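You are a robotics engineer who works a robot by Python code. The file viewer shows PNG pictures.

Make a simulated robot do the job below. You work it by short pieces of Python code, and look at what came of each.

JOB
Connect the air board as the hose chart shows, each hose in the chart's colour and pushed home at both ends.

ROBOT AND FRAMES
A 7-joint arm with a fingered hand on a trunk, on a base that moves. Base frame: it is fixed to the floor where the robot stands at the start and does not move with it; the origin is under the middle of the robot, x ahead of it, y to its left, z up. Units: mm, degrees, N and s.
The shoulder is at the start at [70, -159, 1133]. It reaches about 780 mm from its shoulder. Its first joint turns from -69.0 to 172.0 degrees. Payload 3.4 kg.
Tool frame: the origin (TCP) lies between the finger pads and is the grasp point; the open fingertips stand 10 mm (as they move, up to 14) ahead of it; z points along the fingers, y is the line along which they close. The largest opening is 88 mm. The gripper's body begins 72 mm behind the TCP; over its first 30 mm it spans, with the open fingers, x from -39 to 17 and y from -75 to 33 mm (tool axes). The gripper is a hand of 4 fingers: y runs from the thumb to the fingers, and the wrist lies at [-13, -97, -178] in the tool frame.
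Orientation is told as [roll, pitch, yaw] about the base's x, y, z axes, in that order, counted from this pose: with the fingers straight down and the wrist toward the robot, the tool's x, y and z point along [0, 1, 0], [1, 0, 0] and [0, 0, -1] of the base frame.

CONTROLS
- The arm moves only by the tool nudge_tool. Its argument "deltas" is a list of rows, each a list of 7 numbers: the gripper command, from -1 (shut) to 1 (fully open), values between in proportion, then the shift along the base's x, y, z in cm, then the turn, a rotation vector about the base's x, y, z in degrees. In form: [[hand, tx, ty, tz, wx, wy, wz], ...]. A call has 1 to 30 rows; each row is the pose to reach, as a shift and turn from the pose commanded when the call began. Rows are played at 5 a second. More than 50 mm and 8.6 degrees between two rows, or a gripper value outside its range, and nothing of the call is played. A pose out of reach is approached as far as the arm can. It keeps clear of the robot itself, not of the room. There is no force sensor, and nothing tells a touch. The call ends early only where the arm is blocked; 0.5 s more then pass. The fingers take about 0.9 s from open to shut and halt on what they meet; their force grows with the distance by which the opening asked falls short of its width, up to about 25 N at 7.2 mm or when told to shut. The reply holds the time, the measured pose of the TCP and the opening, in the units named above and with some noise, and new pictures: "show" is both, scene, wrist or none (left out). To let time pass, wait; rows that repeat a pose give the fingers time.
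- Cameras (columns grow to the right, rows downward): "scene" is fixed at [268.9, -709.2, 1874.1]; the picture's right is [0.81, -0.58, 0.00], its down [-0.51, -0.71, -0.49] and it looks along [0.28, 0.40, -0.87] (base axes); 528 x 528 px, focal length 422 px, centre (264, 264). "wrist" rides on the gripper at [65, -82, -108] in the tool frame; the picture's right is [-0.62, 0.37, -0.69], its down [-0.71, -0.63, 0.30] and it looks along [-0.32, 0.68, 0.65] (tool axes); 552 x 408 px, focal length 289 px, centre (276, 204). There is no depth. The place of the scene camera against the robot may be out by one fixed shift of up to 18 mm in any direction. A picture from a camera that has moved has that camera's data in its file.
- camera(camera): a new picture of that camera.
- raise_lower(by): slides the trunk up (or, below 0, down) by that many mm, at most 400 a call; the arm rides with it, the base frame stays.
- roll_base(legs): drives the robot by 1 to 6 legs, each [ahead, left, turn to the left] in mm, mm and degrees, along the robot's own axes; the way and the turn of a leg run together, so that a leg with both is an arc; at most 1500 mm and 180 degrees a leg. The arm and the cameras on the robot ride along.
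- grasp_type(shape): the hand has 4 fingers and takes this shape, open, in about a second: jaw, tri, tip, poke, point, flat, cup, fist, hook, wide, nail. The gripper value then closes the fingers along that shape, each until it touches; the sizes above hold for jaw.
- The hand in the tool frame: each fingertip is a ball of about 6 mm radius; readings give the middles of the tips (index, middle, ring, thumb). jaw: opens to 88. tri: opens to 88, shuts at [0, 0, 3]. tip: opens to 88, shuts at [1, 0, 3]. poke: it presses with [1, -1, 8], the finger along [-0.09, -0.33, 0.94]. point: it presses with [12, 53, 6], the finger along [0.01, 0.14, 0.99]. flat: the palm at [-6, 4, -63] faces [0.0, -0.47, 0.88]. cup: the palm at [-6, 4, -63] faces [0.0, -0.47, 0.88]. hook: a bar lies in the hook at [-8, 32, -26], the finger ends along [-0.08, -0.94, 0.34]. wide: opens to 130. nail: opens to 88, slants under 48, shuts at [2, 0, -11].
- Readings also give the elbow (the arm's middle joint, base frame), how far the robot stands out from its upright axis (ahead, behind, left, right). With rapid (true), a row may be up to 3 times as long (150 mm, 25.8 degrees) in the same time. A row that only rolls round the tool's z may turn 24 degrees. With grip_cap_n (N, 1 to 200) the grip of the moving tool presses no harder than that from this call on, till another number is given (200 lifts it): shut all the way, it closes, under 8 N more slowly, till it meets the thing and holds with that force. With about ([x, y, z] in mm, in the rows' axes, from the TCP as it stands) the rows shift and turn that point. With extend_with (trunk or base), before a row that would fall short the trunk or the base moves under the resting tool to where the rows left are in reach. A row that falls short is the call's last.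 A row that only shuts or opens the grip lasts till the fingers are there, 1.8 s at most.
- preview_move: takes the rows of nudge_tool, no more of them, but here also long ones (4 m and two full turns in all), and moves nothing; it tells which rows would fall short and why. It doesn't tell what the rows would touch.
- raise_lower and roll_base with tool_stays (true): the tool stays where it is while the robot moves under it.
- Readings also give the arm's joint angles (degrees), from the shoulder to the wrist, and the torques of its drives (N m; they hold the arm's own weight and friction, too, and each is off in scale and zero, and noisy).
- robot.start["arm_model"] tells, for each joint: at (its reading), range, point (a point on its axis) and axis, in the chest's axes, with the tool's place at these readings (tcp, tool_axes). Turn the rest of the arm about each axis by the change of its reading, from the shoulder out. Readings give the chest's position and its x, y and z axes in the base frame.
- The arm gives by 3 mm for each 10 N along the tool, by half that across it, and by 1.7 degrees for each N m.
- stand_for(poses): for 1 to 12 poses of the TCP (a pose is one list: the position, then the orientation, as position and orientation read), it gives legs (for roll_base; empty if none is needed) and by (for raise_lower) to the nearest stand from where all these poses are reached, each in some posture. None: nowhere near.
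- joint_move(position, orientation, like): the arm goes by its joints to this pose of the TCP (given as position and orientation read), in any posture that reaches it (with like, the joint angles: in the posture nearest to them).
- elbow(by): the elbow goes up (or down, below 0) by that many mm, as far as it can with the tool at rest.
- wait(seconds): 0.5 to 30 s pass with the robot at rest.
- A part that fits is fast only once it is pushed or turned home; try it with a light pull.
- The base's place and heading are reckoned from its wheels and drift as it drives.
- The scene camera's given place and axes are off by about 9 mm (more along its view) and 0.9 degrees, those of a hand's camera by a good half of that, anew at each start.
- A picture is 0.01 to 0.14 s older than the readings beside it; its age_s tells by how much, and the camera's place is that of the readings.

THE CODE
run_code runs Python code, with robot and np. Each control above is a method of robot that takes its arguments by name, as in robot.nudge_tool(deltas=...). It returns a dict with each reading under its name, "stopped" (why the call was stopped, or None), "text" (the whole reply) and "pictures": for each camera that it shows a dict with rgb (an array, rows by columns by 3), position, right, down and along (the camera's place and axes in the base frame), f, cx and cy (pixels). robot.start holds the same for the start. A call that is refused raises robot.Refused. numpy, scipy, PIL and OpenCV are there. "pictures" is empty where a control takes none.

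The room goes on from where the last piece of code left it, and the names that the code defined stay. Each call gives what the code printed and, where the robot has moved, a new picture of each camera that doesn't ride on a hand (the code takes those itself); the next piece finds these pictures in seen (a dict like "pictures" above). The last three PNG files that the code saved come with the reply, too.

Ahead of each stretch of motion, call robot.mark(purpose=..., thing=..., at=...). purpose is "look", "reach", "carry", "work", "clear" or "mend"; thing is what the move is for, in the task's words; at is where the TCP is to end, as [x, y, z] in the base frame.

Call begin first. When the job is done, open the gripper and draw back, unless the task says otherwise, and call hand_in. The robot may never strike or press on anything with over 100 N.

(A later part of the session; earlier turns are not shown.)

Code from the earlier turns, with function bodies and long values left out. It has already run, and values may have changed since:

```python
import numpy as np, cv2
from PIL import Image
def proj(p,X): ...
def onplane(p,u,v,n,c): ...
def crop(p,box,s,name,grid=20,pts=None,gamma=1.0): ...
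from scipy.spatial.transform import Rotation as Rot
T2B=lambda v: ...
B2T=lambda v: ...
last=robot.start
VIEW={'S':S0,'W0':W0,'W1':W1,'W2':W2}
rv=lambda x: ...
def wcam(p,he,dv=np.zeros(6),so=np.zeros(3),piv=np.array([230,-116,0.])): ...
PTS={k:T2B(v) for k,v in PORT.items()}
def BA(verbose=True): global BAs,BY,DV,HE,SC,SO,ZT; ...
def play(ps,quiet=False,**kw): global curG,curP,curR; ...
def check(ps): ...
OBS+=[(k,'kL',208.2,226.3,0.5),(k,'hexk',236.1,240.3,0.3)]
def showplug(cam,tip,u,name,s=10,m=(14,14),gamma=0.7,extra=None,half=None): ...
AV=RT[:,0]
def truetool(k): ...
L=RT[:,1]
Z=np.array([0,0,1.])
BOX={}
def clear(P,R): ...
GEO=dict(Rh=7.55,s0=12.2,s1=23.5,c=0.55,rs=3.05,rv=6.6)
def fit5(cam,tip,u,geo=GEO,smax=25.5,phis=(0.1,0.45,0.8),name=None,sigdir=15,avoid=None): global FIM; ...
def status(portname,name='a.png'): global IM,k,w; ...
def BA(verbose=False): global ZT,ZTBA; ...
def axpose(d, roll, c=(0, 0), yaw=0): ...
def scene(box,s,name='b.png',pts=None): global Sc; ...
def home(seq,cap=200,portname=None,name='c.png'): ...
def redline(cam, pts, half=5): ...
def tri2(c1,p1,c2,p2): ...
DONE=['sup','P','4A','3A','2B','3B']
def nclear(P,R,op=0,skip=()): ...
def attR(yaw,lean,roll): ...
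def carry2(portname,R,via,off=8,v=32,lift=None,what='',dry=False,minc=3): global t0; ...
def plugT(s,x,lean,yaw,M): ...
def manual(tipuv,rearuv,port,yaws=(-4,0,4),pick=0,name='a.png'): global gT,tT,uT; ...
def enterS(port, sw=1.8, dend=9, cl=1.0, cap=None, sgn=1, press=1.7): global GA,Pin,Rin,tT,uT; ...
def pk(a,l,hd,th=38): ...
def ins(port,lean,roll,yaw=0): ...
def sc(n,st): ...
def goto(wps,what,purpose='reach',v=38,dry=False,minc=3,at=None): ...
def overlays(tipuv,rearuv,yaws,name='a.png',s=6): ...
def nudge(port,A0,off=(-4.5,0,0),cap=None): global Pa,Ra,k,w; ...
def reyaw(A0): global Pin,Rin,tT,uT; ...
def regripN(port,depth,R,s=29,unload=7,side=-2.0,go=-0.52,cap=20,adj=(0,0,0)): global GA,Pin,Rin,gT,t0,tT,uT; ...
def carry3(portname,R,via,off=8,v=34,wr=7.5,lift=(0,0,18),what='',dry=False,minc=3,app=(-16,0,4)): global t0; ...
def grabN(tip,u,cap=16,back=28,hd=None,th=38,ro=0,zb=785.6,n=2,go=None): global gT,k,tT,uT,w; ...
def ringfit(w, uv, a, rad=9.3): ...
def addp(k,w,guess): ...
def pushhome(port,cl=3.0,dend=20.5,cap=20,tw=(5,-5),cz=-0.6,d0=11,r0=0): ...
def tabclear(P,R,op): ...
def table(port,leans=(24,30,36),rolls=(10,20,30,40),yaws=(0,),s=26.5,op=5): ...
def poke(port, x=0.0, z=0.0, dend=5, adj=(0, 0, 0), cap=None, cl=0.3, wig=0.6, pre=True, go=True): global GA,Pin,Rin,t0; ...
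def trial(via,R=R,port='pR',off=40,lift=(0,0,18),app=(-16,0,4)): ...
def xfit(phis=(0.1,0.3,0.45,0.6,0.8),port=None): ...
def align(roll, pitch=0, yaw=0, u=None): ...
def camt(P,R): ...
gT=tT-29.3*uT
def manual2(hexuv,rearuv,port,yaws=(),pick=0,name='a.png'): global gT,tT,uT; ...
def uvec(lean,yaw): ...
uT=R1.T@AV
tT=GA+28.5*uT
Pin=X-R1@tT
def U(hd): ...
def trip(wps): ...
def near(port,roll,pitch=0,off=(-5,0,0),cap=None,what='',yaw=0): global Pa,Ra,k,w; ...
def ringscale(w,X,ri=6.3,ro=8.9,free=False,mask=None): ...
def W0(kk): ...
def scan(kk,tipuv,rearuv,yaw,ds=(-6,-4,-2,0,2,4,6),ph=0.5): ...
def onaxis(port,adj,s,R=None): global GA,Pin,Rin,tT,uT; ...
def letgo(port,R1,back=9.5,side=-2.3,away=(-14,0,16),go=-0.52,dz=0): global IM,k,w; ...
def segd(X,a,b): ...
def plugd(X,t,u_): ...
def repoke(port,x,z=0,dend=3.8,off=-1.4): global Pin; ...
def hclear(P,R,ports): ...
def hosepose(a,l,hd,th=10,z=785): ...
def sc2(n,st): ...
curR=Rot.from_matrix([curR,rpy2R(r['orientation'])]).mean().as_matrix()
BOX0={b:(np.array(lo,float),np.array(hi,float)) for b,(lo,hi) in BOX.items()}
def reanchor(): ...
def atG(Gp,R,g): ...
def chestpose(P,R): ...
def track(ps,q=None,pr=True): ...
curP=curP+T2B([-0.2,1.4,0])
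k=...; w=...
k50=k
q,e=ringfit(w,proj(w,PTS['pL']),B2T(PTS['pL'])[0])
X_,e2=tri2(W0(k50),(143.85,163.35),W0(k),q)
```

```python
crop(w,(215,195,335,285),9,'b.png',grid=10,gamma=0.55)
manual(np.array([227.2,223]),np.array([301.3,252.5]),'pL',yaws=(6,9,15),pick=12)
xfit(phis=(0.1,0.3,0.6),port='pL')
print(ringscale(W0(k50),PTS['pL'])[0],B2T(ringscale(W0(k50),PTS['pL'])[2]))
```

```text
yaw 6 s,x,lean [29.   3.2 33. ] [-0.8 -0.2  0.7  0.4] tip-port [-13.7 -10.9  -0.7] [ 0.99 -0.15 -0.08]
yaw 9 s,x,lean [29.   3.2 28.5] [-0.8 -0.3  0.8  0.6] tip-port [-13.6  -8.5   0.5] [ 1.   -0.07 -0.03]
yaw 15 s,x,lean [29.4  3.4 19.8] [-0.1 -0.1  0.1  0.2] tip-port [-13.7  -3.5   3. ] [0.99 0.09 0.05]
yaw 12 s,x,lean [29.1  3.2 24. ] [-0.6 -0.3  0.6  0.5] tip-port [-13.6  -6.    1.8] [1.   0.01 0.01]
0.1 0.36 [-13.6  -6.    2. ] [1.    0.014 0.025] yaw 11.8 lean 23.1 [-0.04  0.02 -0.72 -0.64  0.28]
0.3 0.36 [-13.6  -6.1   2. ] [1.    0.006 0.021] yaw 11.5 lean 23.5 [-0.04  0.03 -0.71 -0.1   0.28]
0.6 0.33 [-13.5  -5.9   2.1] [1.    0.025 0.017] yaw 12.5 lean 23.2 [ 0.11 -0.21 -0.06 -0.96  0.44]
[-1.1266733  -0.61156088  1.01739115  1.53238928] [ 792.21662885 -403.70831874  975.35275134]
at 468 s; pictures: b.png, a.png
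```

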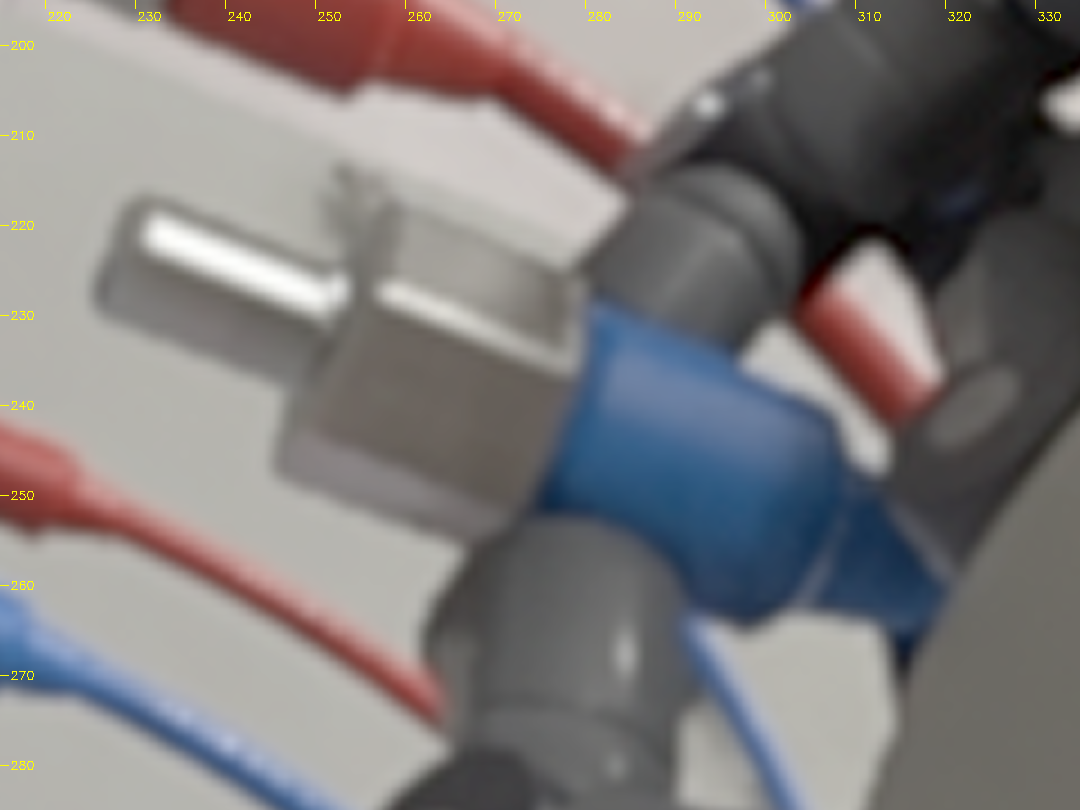

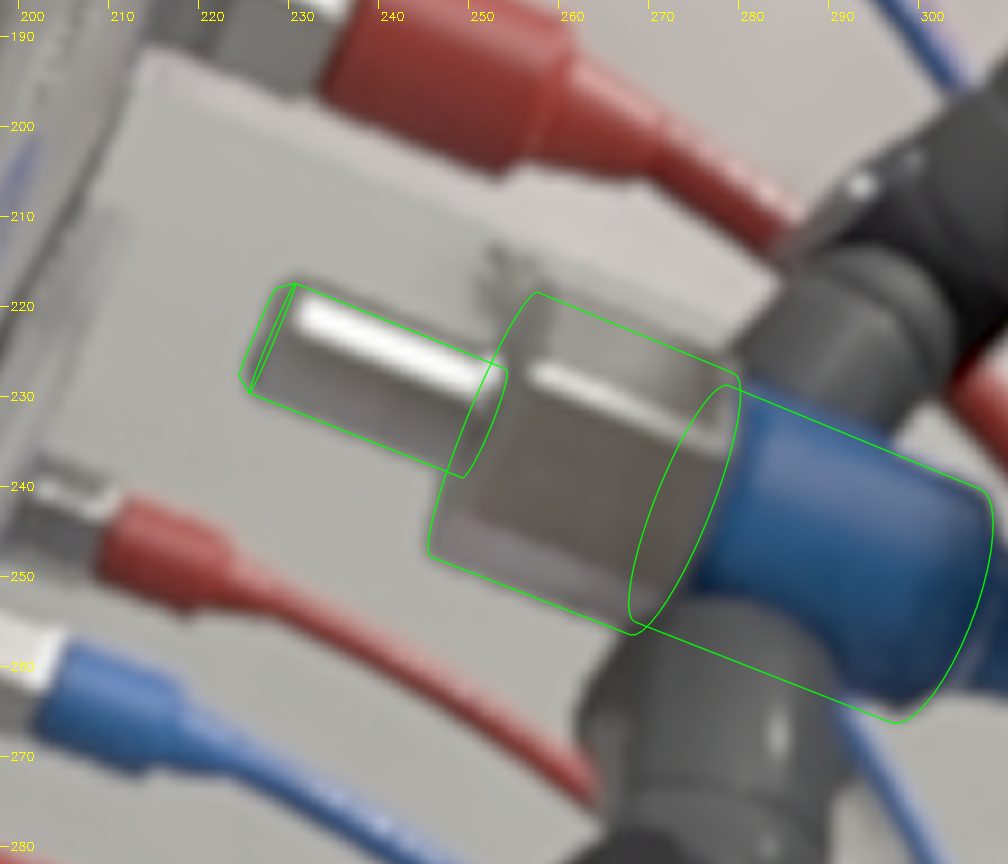

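```python
print('gripper corner',[B2T(onplane(w,82.5,265,L,l_)).round(1) for l_ in (-313,-315)])
OBS.append((k,'pL',194.3,219.9,0.4));BA();reanchor();print(B2T(PTS['pL']).round(1))
manual(np.array([227.5,223]),np.array([301.3,252.5]),'pL',yaws=(),pick=12)
mm=PTS['pL']-w['position'];mm-=(mm@AV)*AV;mm/=np.linalg.norm(mm);print(B2T(mm))
off=B2T(1.7*mm)+[-3.2,0,0]
for roll in (-30,-29,-28,-27):
    Rr=align(roll,0,2);Pq=PTS['pL']+T2B(off)+6*AV-Rr@tT;print(roll,clear(Pq,Rr),camt(Pq,Rr),hclear(Pq,Rr,['gR']))
```

```text
gripper corner [array([ 792.8, -313. , 1015. ]), array([ 793.6, -315. , 1013.2])]
shift at cL [ 2.   9.1 -0.1] at dL [-1.5  9.1  0. ] yaw 15.35 [-4.4  5.1  1.  -3.6  1.9  0.6] [ 0.07  0.12 -0.17  0.01  0.    0.  ]
[ 792.1 -402.7  976. ]
yaw 12 s,x,lean [29.1  3.2 23.8] [-0.7 -0.3  0.6  0.6] tip-port [-13.5  -5.8   1.6] [1.   0.01 0.01]
[-0.         -0.8813253  -0.47251002]
-30 (0.5, 'cam', 'gripper') [ 800. -276. 1037.] [('gR', 9.6, 'w2', 'hose')]
-29 (2.7, 'cam', 'gripper') [ 800. -277. 1039.] [('gR', 11.6, 'w2', 'hose')]
-28 (4.9, 'cam', 'gripper') [ 800. -278. 1041.] [('gR', 13.6, 'w2', 'hose')]
-27 (4.0, 'cam', 'door') [ 800. -279. 1044.] [('gR', 15.6, 'w2', 'hose')]
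at 468 s; pictures: a.png
```

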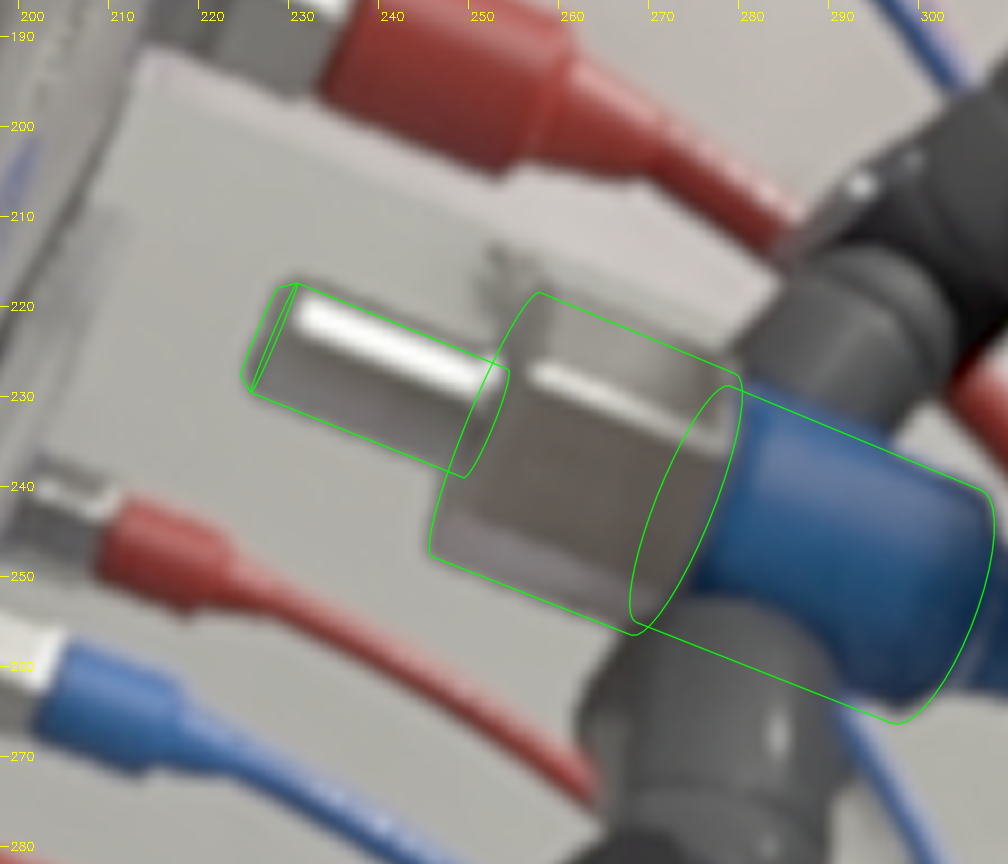

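```python
lo,hi=BOX0['gripper'];hi[2]=1017;reanchor()
near('pL',-29,0,off=tuple(off),what='free plug of the blue hose from 4A',yaw=2)
xfit(phis=(0.3,0.6),port='pL')
```

```text
shift at cL [ 2.   9.1 -0.1] at dL [-1.5  9.1  0. ] yaw 15.35 [-4.4  5.1  1.  -3.6  1.9  0.6] [ 0.07  0.12 -0.17  0.01  0.    0.  ]
1 (6.1, 'cam', 'gripper') (23.8, 'ixMid', 'pR') home (5.8, 'cam', 'board') (8.1, 'thIP', 'pusher') [ 810. -277. 1039.]
t 468.9 tcp [ 764.9 -415.2  965.8] err [ 2.  -0.5  0.7] 0.3 gap 5.3 q [111, -9, 4, 73, 121, 90, -7]
[2.3, 5.9, -10.2] [0.2, -12.6, -12.1] [-2.4 -1.2 -0.9] [ 1.    0.03 -0.02] cam [ 792.7 -283.5 1034.3] port px [222.3 220.2]
0.3 0.28 [-2.8 -0.2 -2.3] [ 0.995  0.068 -0.072] yaw 15.2 lean 25.5 [-0.4   0.62  3.6  -0.47  0.39]
0.6 0.28 [-2.9  0.1 -2.2] [ 0.994  0.086 -0.063] yaw 15.9 lean 24.6 [-0.4   0.61  3.59 -1.59  0.39]
at 469 s; pictures: scene, a.png, b.png
```

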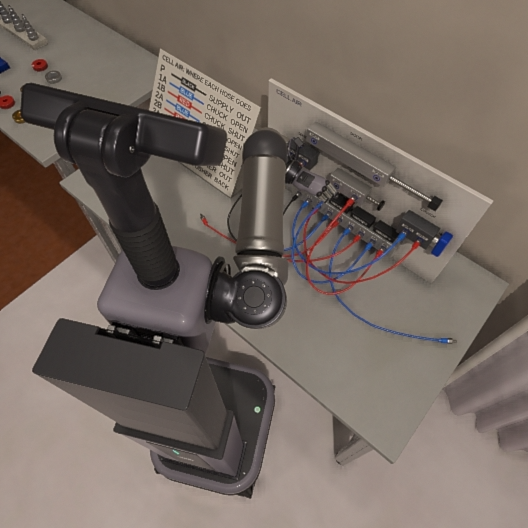

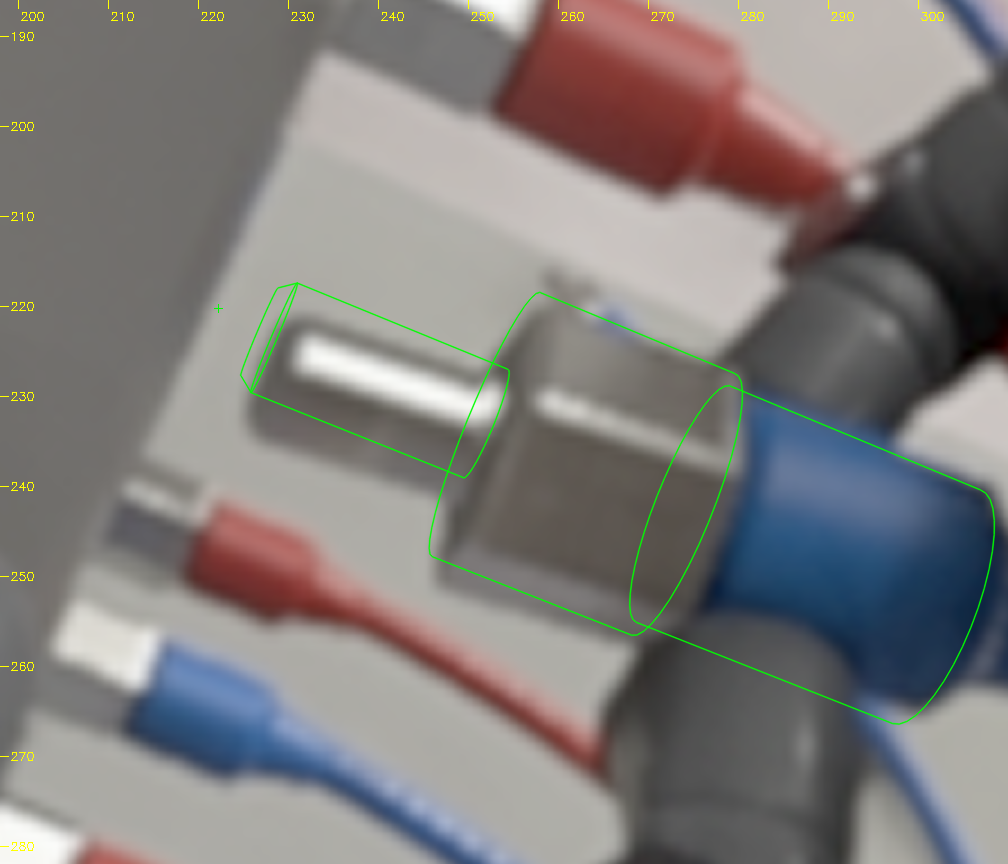

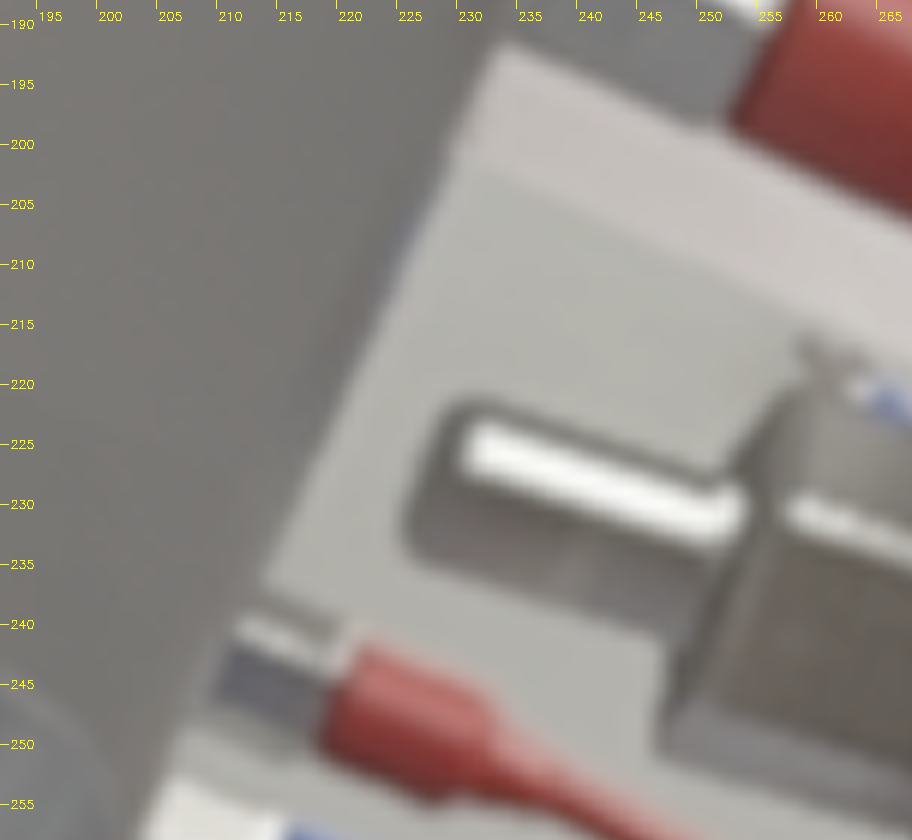

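```python
manual(np.array([227.4,227.6]),np.array([302.2,251.3]),'pL',yaws=(13,18),pick=15.6,name='b.png')
poke('pL',x=1.7,z=-0.2,adj=(0.6,0,0),dend=3.8,wig=0.7,cl=0.4)
crop(w,(205,196,290,262),12,'c.png',gamma=0.5,grid=5)
```

```text
yaw 13 s,x,lean [28.3  3.  29.6] [-1.4 -0.4  1.3  0.9] tip-port [-2.9 -2.3 -3.7] [ 0.99  0.   -0.11]
yaw 18 s,x,lean [28.7  3.3 21.8] [-0.6 -0.3  0.6  0.7] tip-port [-3.2  1.9 -1.4] [ 0.99  0.14 -0.04]
yaw 15.6 s,x,lean [28.4  3.1 25.4] [-1.  -0.4  1.   0.9] tip-port [-3.  -0.1 -2.5] [ 0.99  0.08 -0.07]
gap 3.6 m [-0.   -0.9  -0.44] shift [ 3.6 -1.3  1.6] clear (7.1, 'cam', 'door') (16.3, 'thIP', 'pusher')
defl [-1.1  1.5  0.4] F [ 1.2  1.2 -0.1] tips [  2.3   5.9 -10.2] [ -2.1 -12.1 -11.9] sep 18.6 tip-port [ 2.6  0.4 -0.6]
clock 470.6
at 471 s; pictures: scene, b.png, a.png, c.png
```

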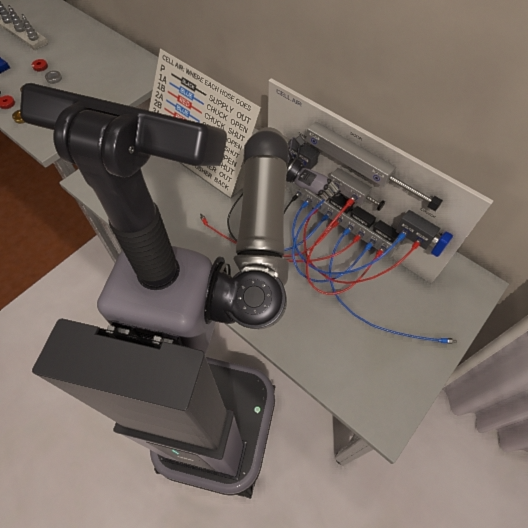

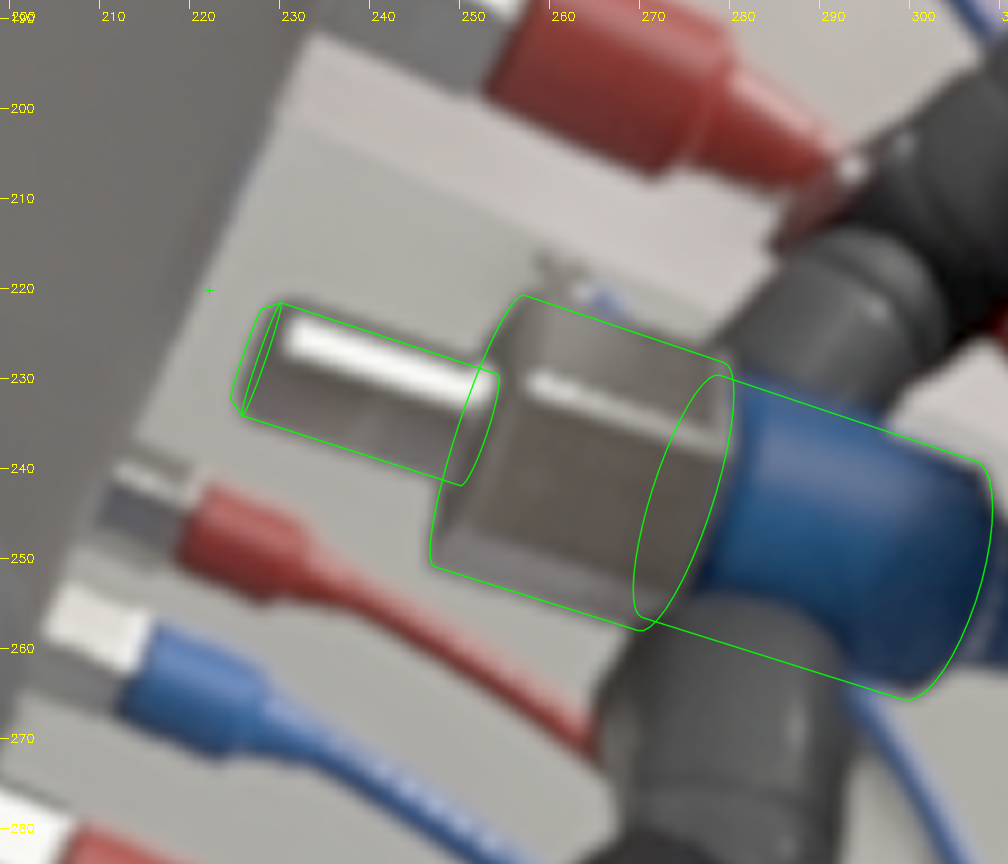

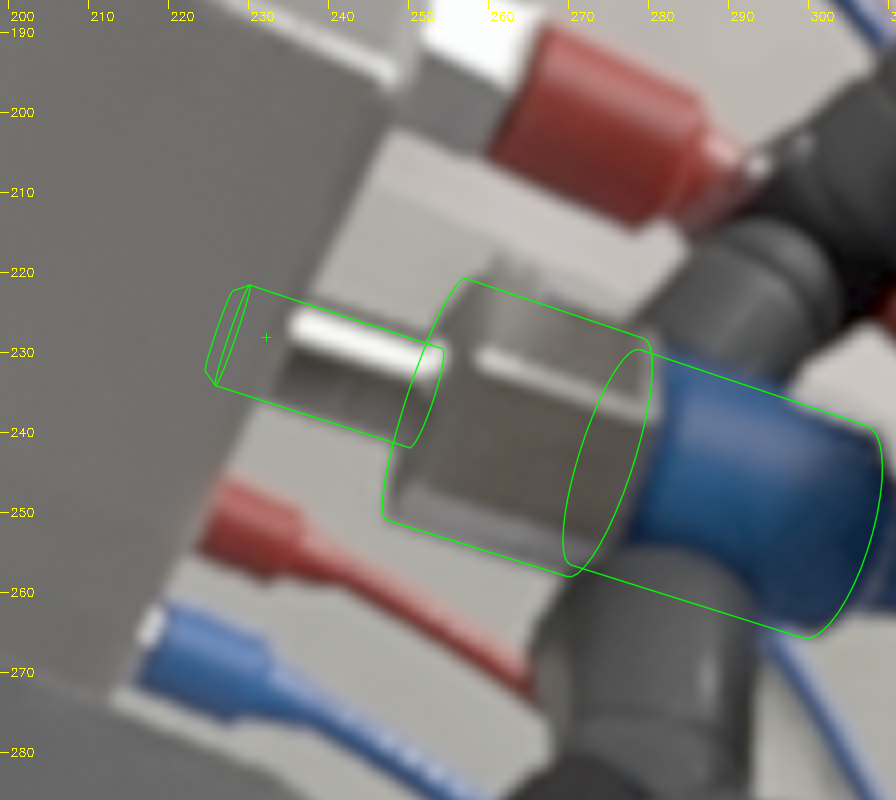

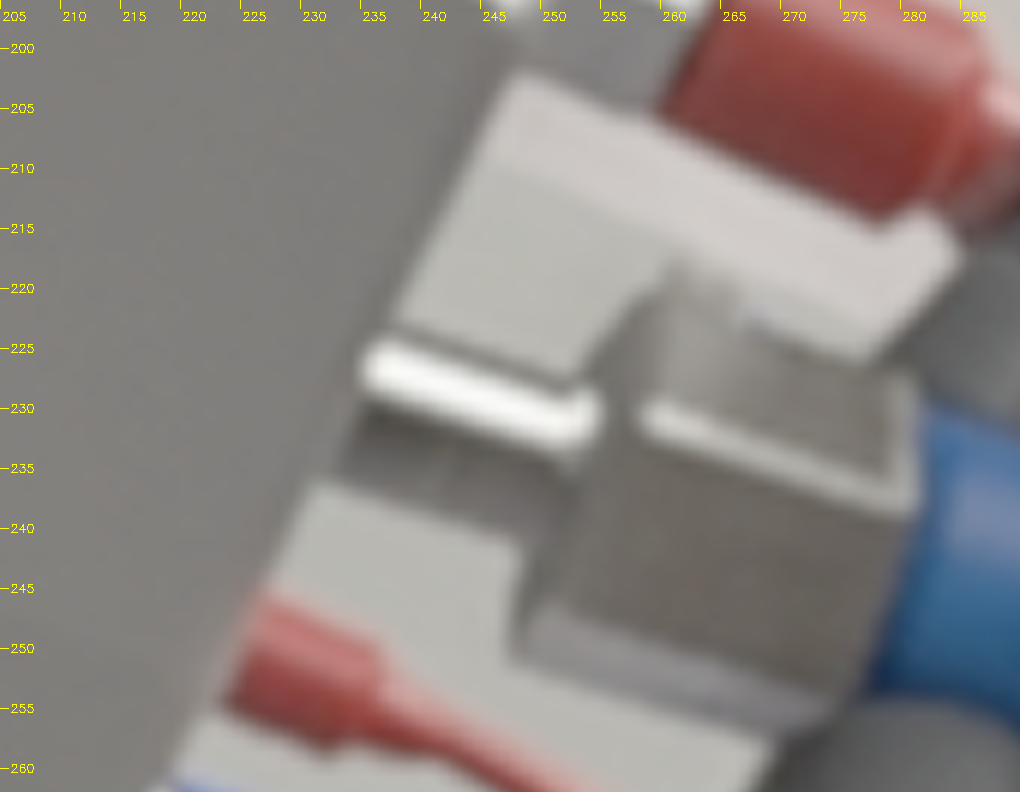

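```python
F=home([(4.8,0,0.8,-0.6),(5.8,0.5,1.3,-1.2),(7,0,1.7,-1.6)],cap=19,portname='pL')
Pa,Ra=truetool(k);showplug(w,Pa+Ra@tT,Ra@uT,'a.png',s=8,half=(56,50),gamma=0.6,extra=[proj(w,PTS['pL'])]);print(last['clock'],B2T(w['position']).round(1),B2T(Pa+Ra@gT-PTS['pL']).round(1))
```

```text
defl [-2.1  0.6  1.2] F [ 4.5  1.4 -1.1] tips [  2.3   5.9 -10.2] [ -1.5 -11.2 -13.1] sep 17.8 tip-port [ 4.8  0.8 -1.4]
471.7 [ 800.2 -282.6 1035.4] [-23.5  -1.4   0.7]
at 472 s; pictures: scene, c.png, a.png
```

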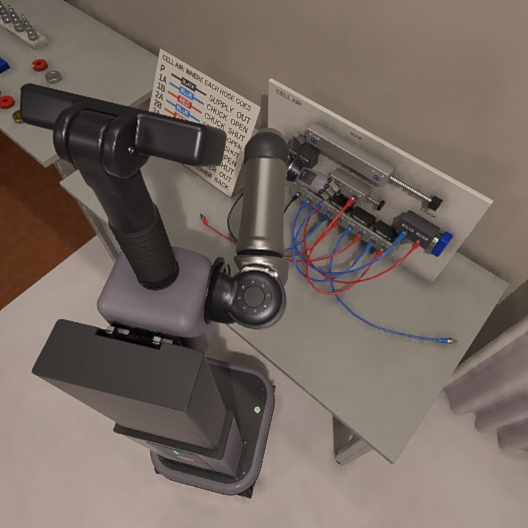

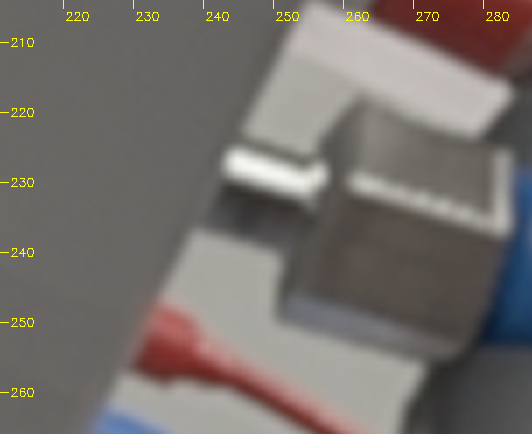

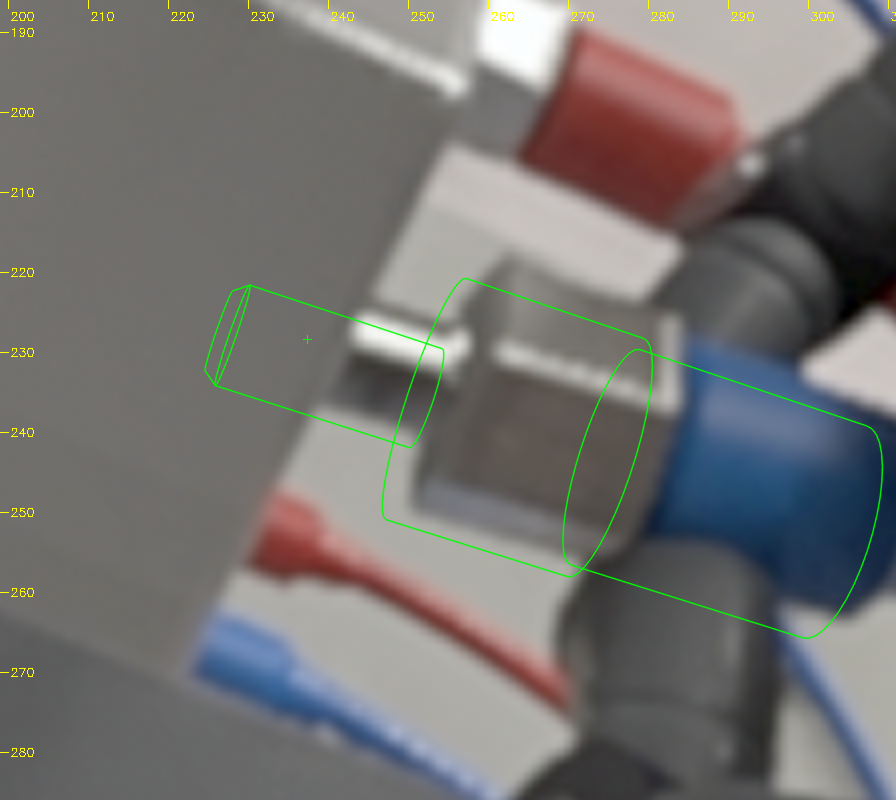

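```python
crop(w,(225,200,335,280),9,'b.png',grid=10,gamma=0.55)
manual2(np.array([255,233.6]),np.array([305.3,248.6]),'pL',yaws=(12,15,21),pick=18)
Pa,Ra=truetool(k);print('pinch',B2T(Pa+Ra@gT-PTS['pL']).round(1),'cmd pinch',B2T(curP+curR@gT-PTS['pL']).round(1),gT.round(1))
ww=wcam(VIEW[k],HE,np.zeros(6));f=np.array(VIEW[k]['read']['fingertips']);th=Pa+Ra@(f[3]+[0,0,-3]);ix=Pa+Ra@(f[0]+[0,0,-3]);t_=Pa+Ra@tT;u_=Ra@uT
av=[(th,8),(th+Ra@[0,-3,-10],10),(ix,7)]+[(t_-s*u_,5.5) for s in (-3,-1.5,0,1.5)]
for ph in (0.3,0.45):
    t2,u2,c,x=fit5(ww,t_,u_,GEO,sigdir=10,avoid=av,phis=(ph,));print(round(c,2),B2T(t2-PTS['pL']).round(1),B2T(u2).round(3),np.round(x,2))
```

```text
yaw 12 s,x,lean [28.6  5.  32.7] [-1.3 -0.4  1.3  0.7] tip-port [ 4.4 -2.  -1.6] [ 0.99 -0.04 -0.15] tilt 0.018
yaw 15 s,x,lean [29.   5.2 28. ] [-1.  -0.4  0.9  0.7] tip-port [ 4.5  0.5 -0.2] [ 0.99  0.05 -0.11] tilt 0.114
yaw 21 s,x,lean [29.9  5.7 19.9] [ 0.   0.  -0.  -0.1] tip-port [4.2 5.6 2.1] [ 0.98  0.2  -0.04] tilt 0.285
yaw 18 s,x,lean [29.4  5.4 23.7] [-0.5 -0.3  0.5  0.5] tip-port [4.4 3.  1. ] [ 0.99  0.13 -0.07] tilt 0.204
pinch [-24.7  -0.7   3. ] cmd pinch [-22.5  -1.2   1.8] [  2.6  -2.2 -16.6]
0.23 [4.  2.  0.6] [ 0.994  0.065 -0.089] [-0.47  0.14 -0.56  3.76  0.35]
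0.23 [4.  1.9 0.6] [ 0.994  0.059 -0.092] [-0.46  0.14 -0.54  4.1   0.35]
at 472 s; pictures: b.png, a.png
```

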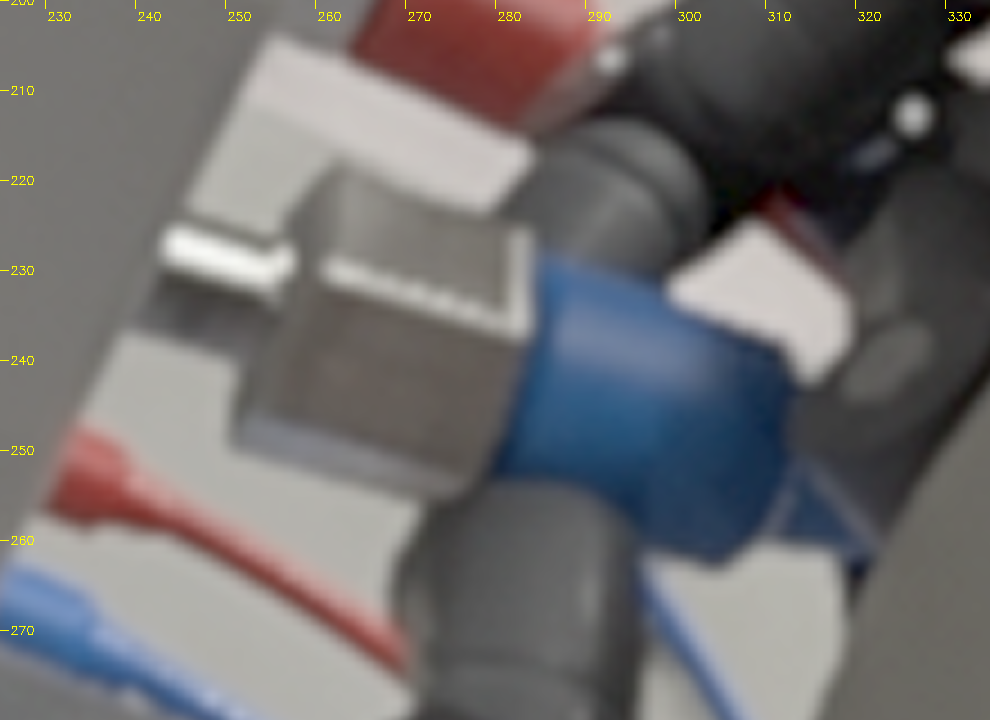

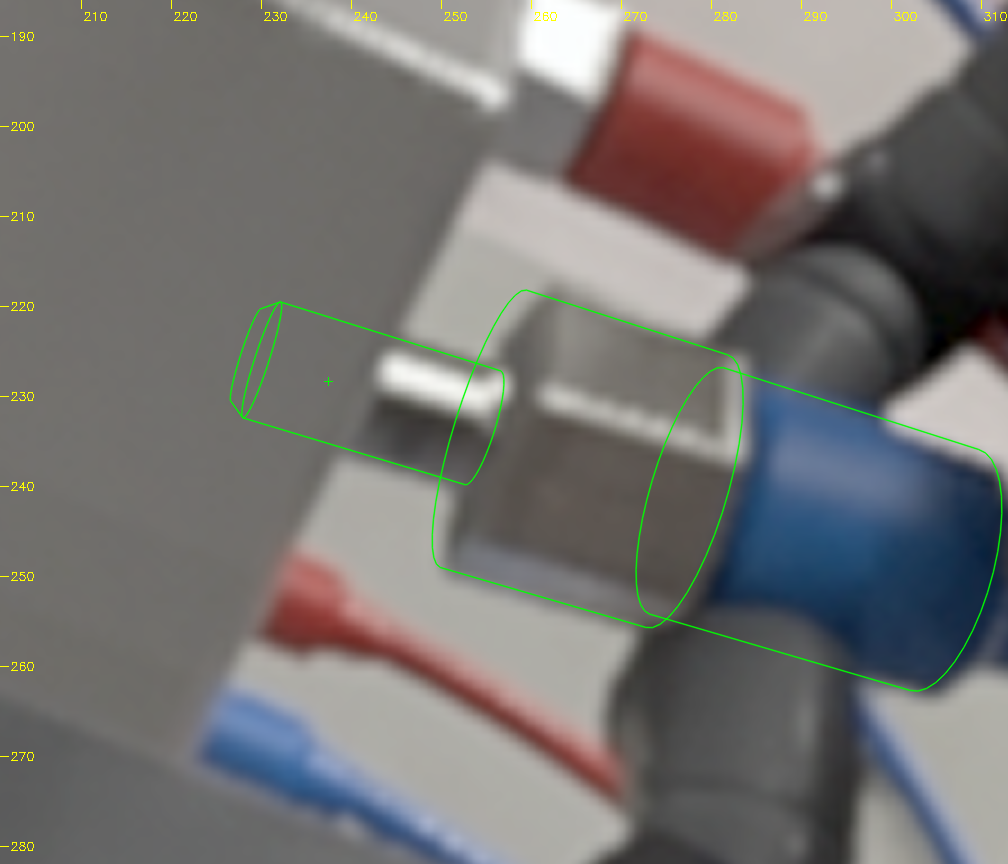

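```python
ps=[axpose(d,0,(cl,cz),yw) for d,cl,cz,yw in ((7.8,2.5,-3.0,1.5),(8.8,3.1,-4.0,4),(9.8,3.4,-4.2,7),(10.8,3.6,-4.2,10),(11.3,3.7,-4.2,11))]
print([(clear(p-3*AV,r)[0],camt(p-3*AV,r).tolist()) for p,r,g in ps],check(ps))
play(ps,quiet=True);F=status('pL','c.png')
reyaw(rv(Z*11));Pa,Ra=truetool(k);showplug(w,Pa+Ra@tT,Ra@uT,'a.png',s=8,half=(56,50),gamma=0.6,extra=[proj(w,PTS['pL'])]);print(last['clock'],B2T(w['position']).round(1),B2T(Pa+Ra@gT-PTS['pL']).round(1),B2T(curP-Pin).round(1))
```

```text
[(4.7, [799.0, -275.0, 1038.0]), (3.7, [795.0, -273.0, 1037.0]), (3.5, [789.0, -271.0, 1037.0]), (4.9, [783.0, -270.0, 1037.0]), (5.6, [781.0, -270.0, 1037.0])] every row is in reach
defl [-4.8 -3.   0.6] F [ 9.8  5.5 -0.2] tips [  2.3   5.9 -10.2] [ -1.1 -10.4 -13.2] sep 16.9 tip-port [ 4.8  6.5 -2.2]
473.1 [ 779.5 -280.5 1032.1] [-23.1  -2.4  -0.2] [11.3  3.7 -4.2]
at 473 s; pictures: scene, c.png, a.png
```

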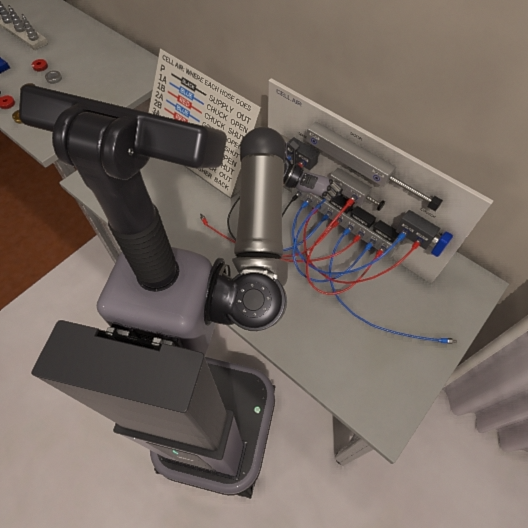

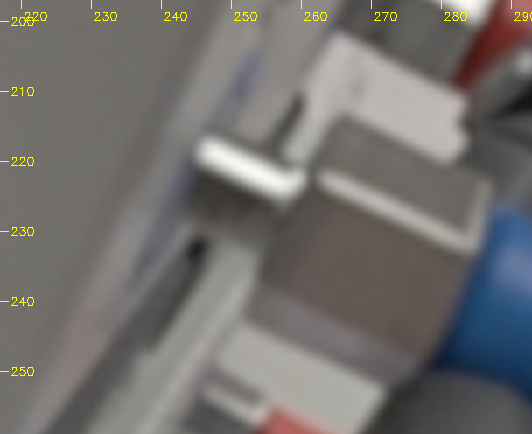

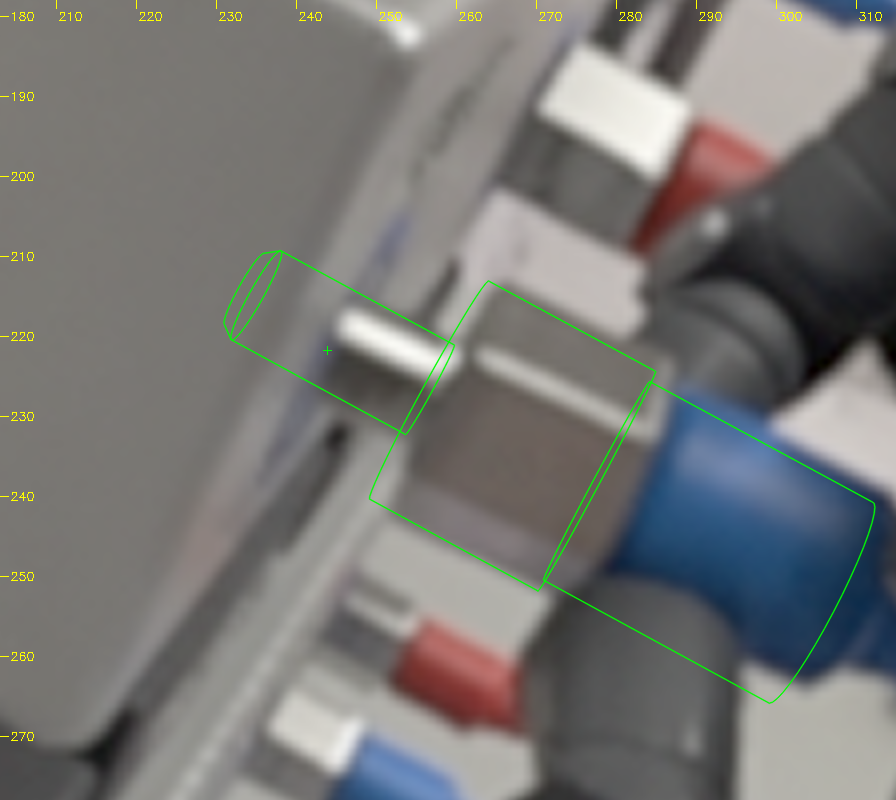

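```python
Rr=attR(0,27,-28);GA_=np.array([2.3,-2.1,-11.0]);Pg_=PTS['pL']+T2B([0.4,0,0])+(6-29)*AV-Rr@GA_
print(B2T(Pg_-(curP-4.5*AV-2.6*L)).round(1),round(np.degrees(Rot.from_matrix(Rr@curR.T).magnitude()),1),clear(Pg_,Rr),clear(Pg_+7*AV,Rr),camt(Pg_,Rr),nclear(Pg_,Rr,6))
F=regripN('pL',6,Rr,s=29,unload=4.5,side=-2.6,adj=(0.4,0,0),cap=20)
Pa,Ra=truetool(k);showplug(w,PTS['pL']+6.4*AV,AV,'a.png',s=8,half=(56,50),gamma=0.6,extra=[proj(w,PTS['pL'])]);print(last['clock'])
```

```text
[-2.6  4.7  5. ] 2.2 (11.2, 'cam', 'gripper') (9.6, 'cam', 'gripper') [ 781. -269. 1043.] (18.3, 'thTip', 'pusher')
[3.5, 7.6, -9.8] [0.3, -12.1, -12.7]
defl [0.9 0.4 0.4] F [0. 0. 0.] tips [ 3.5  7.6 -9.8] [  0.3 -12.1 -12.7] sep 20.2 tip-port [7.3 0.5 0.4]
476.5
at 476 s; pictures: scene, b.png, a.png
```

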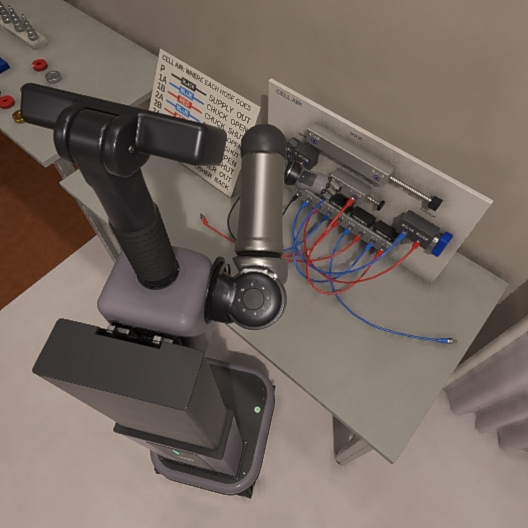

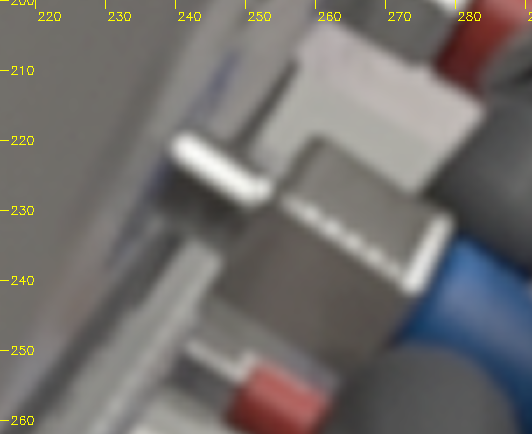

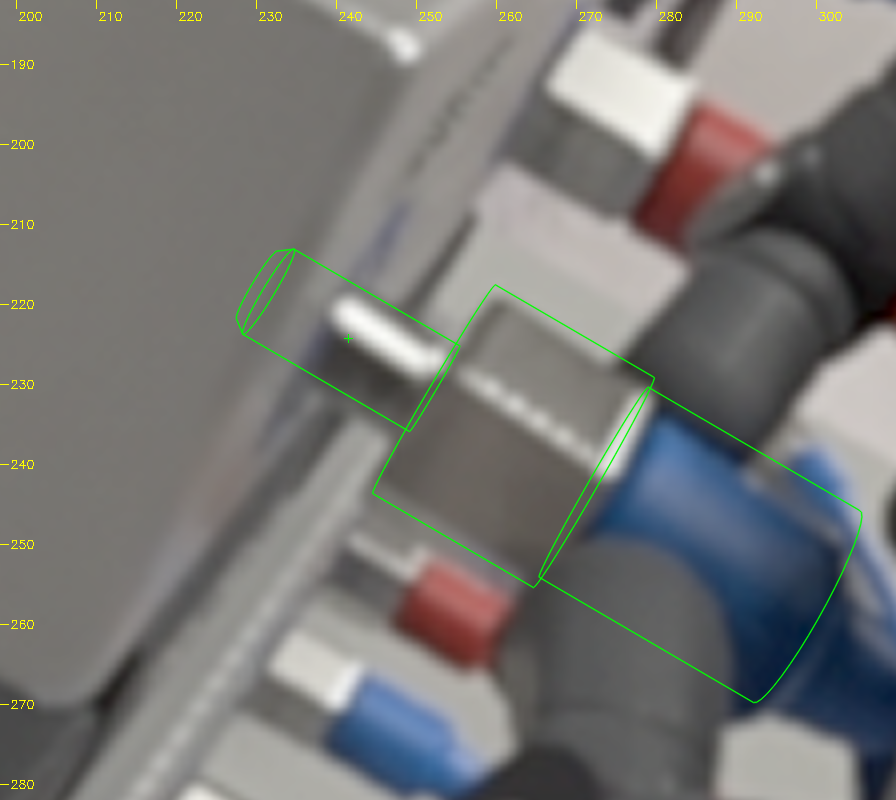

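```python
seq=[(8,0,0.3,0.7),(10,1,0.9,1.0),(12,0,1.4,1.0),(14,-2,1.9,0.9),(16,0,2.4,0.8),(17.5,1.5,2.8,0.8),(19.3,0,3.2,0.7),(20.3,0,3.4,0.7)]
print([clear(*axpose(min(d-2,13),r,(0,0))[:2])[0] for d,r,_,_ in seq])
F=home(seq,cap=22,portname='pL');X=PTS['pL']+0.4*AV;showplug(w,X+12.2*AV,AV,'a.png',s=8,half=(62,50),gamma=0.6,extra=[proj(w,X)]);print(last['clock'])
```

```text
[11.2, 10.0, 10.1, 5.1, 9.6, 7.1, 9.6, 9.6]
defl [-6.6 -0.6  1.2] F [12.2  3.5  0.3] tips [ 2.8  8.6 -9.5] [  2.9 -12.3 -11.3] sep 21.0 tip-port [14.1  2.8  1.8]
478.5
at 478 s; pictures: scene, c.png, a.png
```

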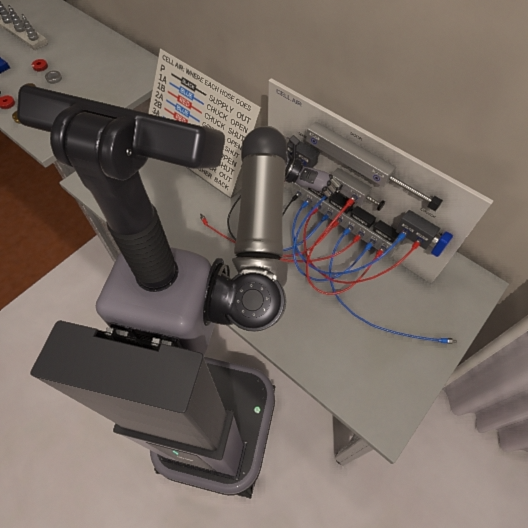

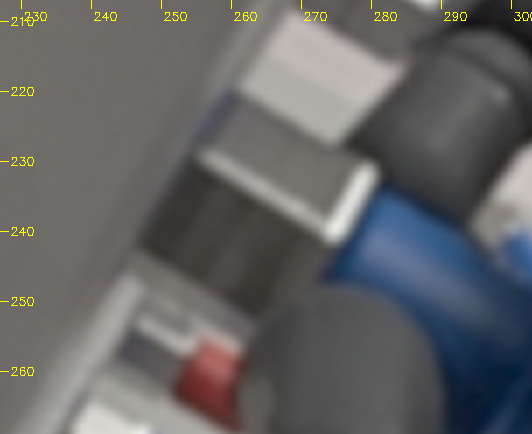

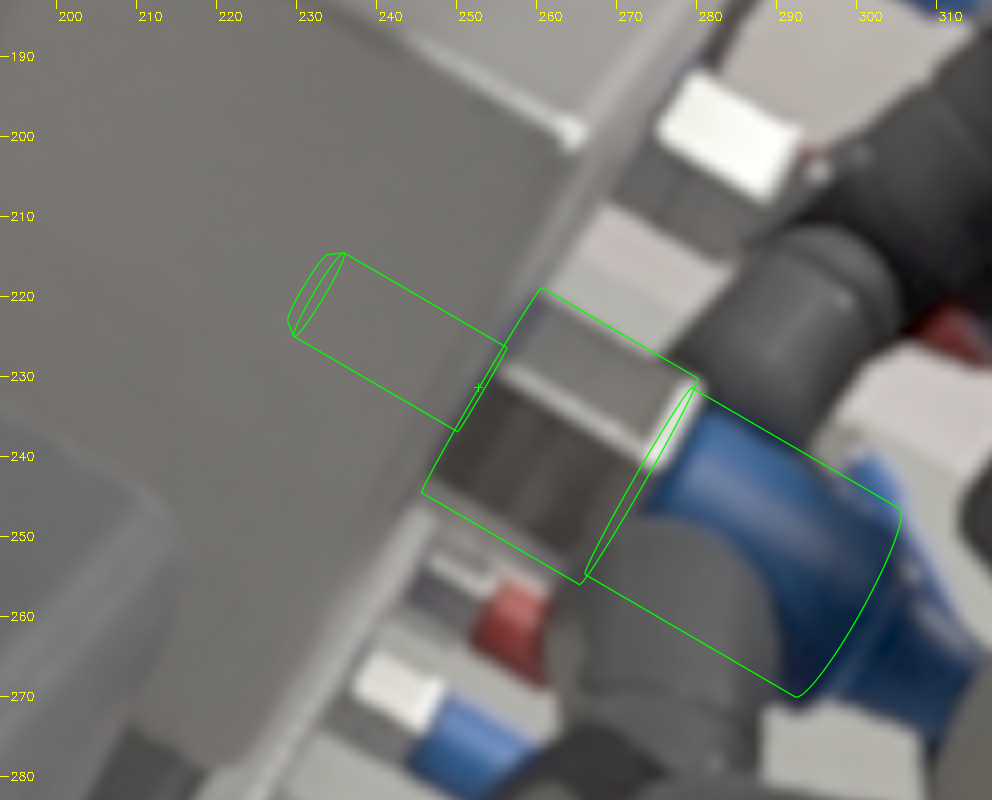

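```python
F=home([(21.5,-0.7,3.3,0.3),(22.5,0,3.3,0.1)],cap=22,portname='pL');X=PTS['pL']+0.4*AV;showplug(w,X+12.2*AV,AV,'a.png',s=8,half=(62,50),gamma=0.6,extra=[proj(w,X)]);print(last['clock'])
```

```text
defl [-8.9 -1.   1.9] F [16.5  2.4 -0.7] tips [ 2.8  8.6 -9.5] [  0.9 -12.3 -11.6] sep 21.1 tip-port [14.   2.3  2. ]
479.1
at 479 s; pictures: scene, c.png, a.png
```

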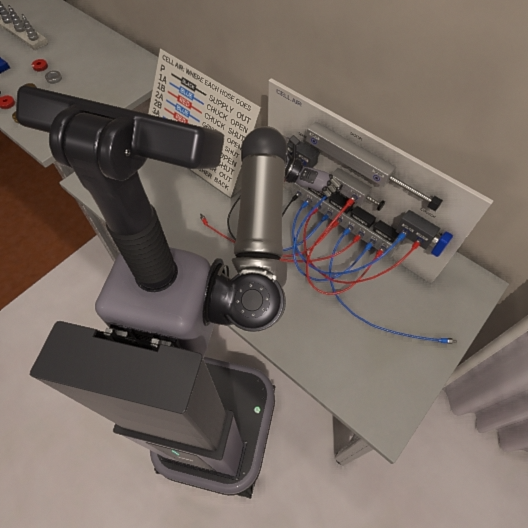

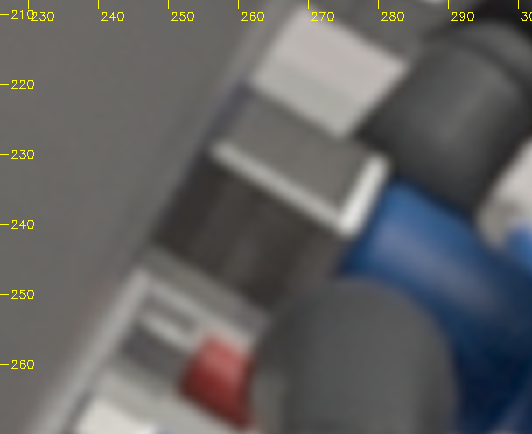

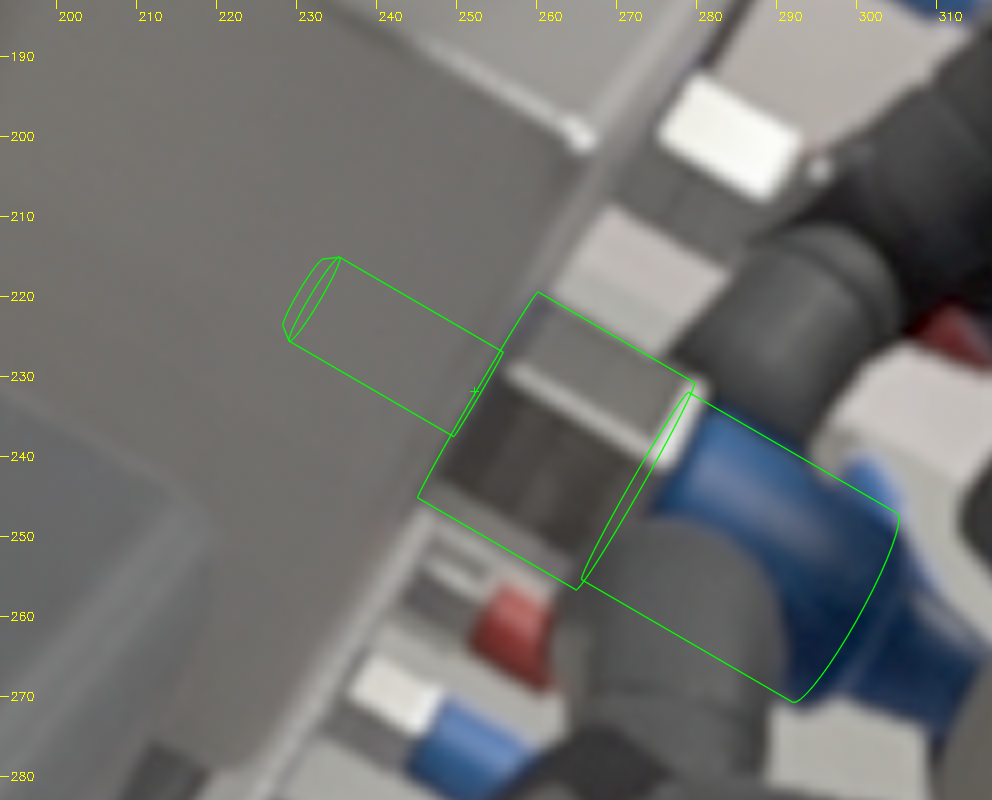

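```python
letgo('pL',attR(2,35,-24),back=11,side=-2.5,dz=0.3,away=(-20,0,14));print(DONE,last['clock'],np.round(last['joint angles']))
print({p:proj(w,PTS[p]).round(1) for p in ('dR','dL')})
scene((220,150,480,390),4,'b.png')
```

```text
['sup', 'P', '4A', '3A', '2B', '3B', '4B', '2A', '1B', '1A', 'cR', 'cL', 'pR', 'gL', 'gR', 'pL'] 480.7 [123. -10.   7.  94. 108.  76.   4.]
{'dR': array([316. ,  56.2]), 'dL': array([  13.9, -279.6])}
at 481 s; pictures: scene, a.png, b.png
```

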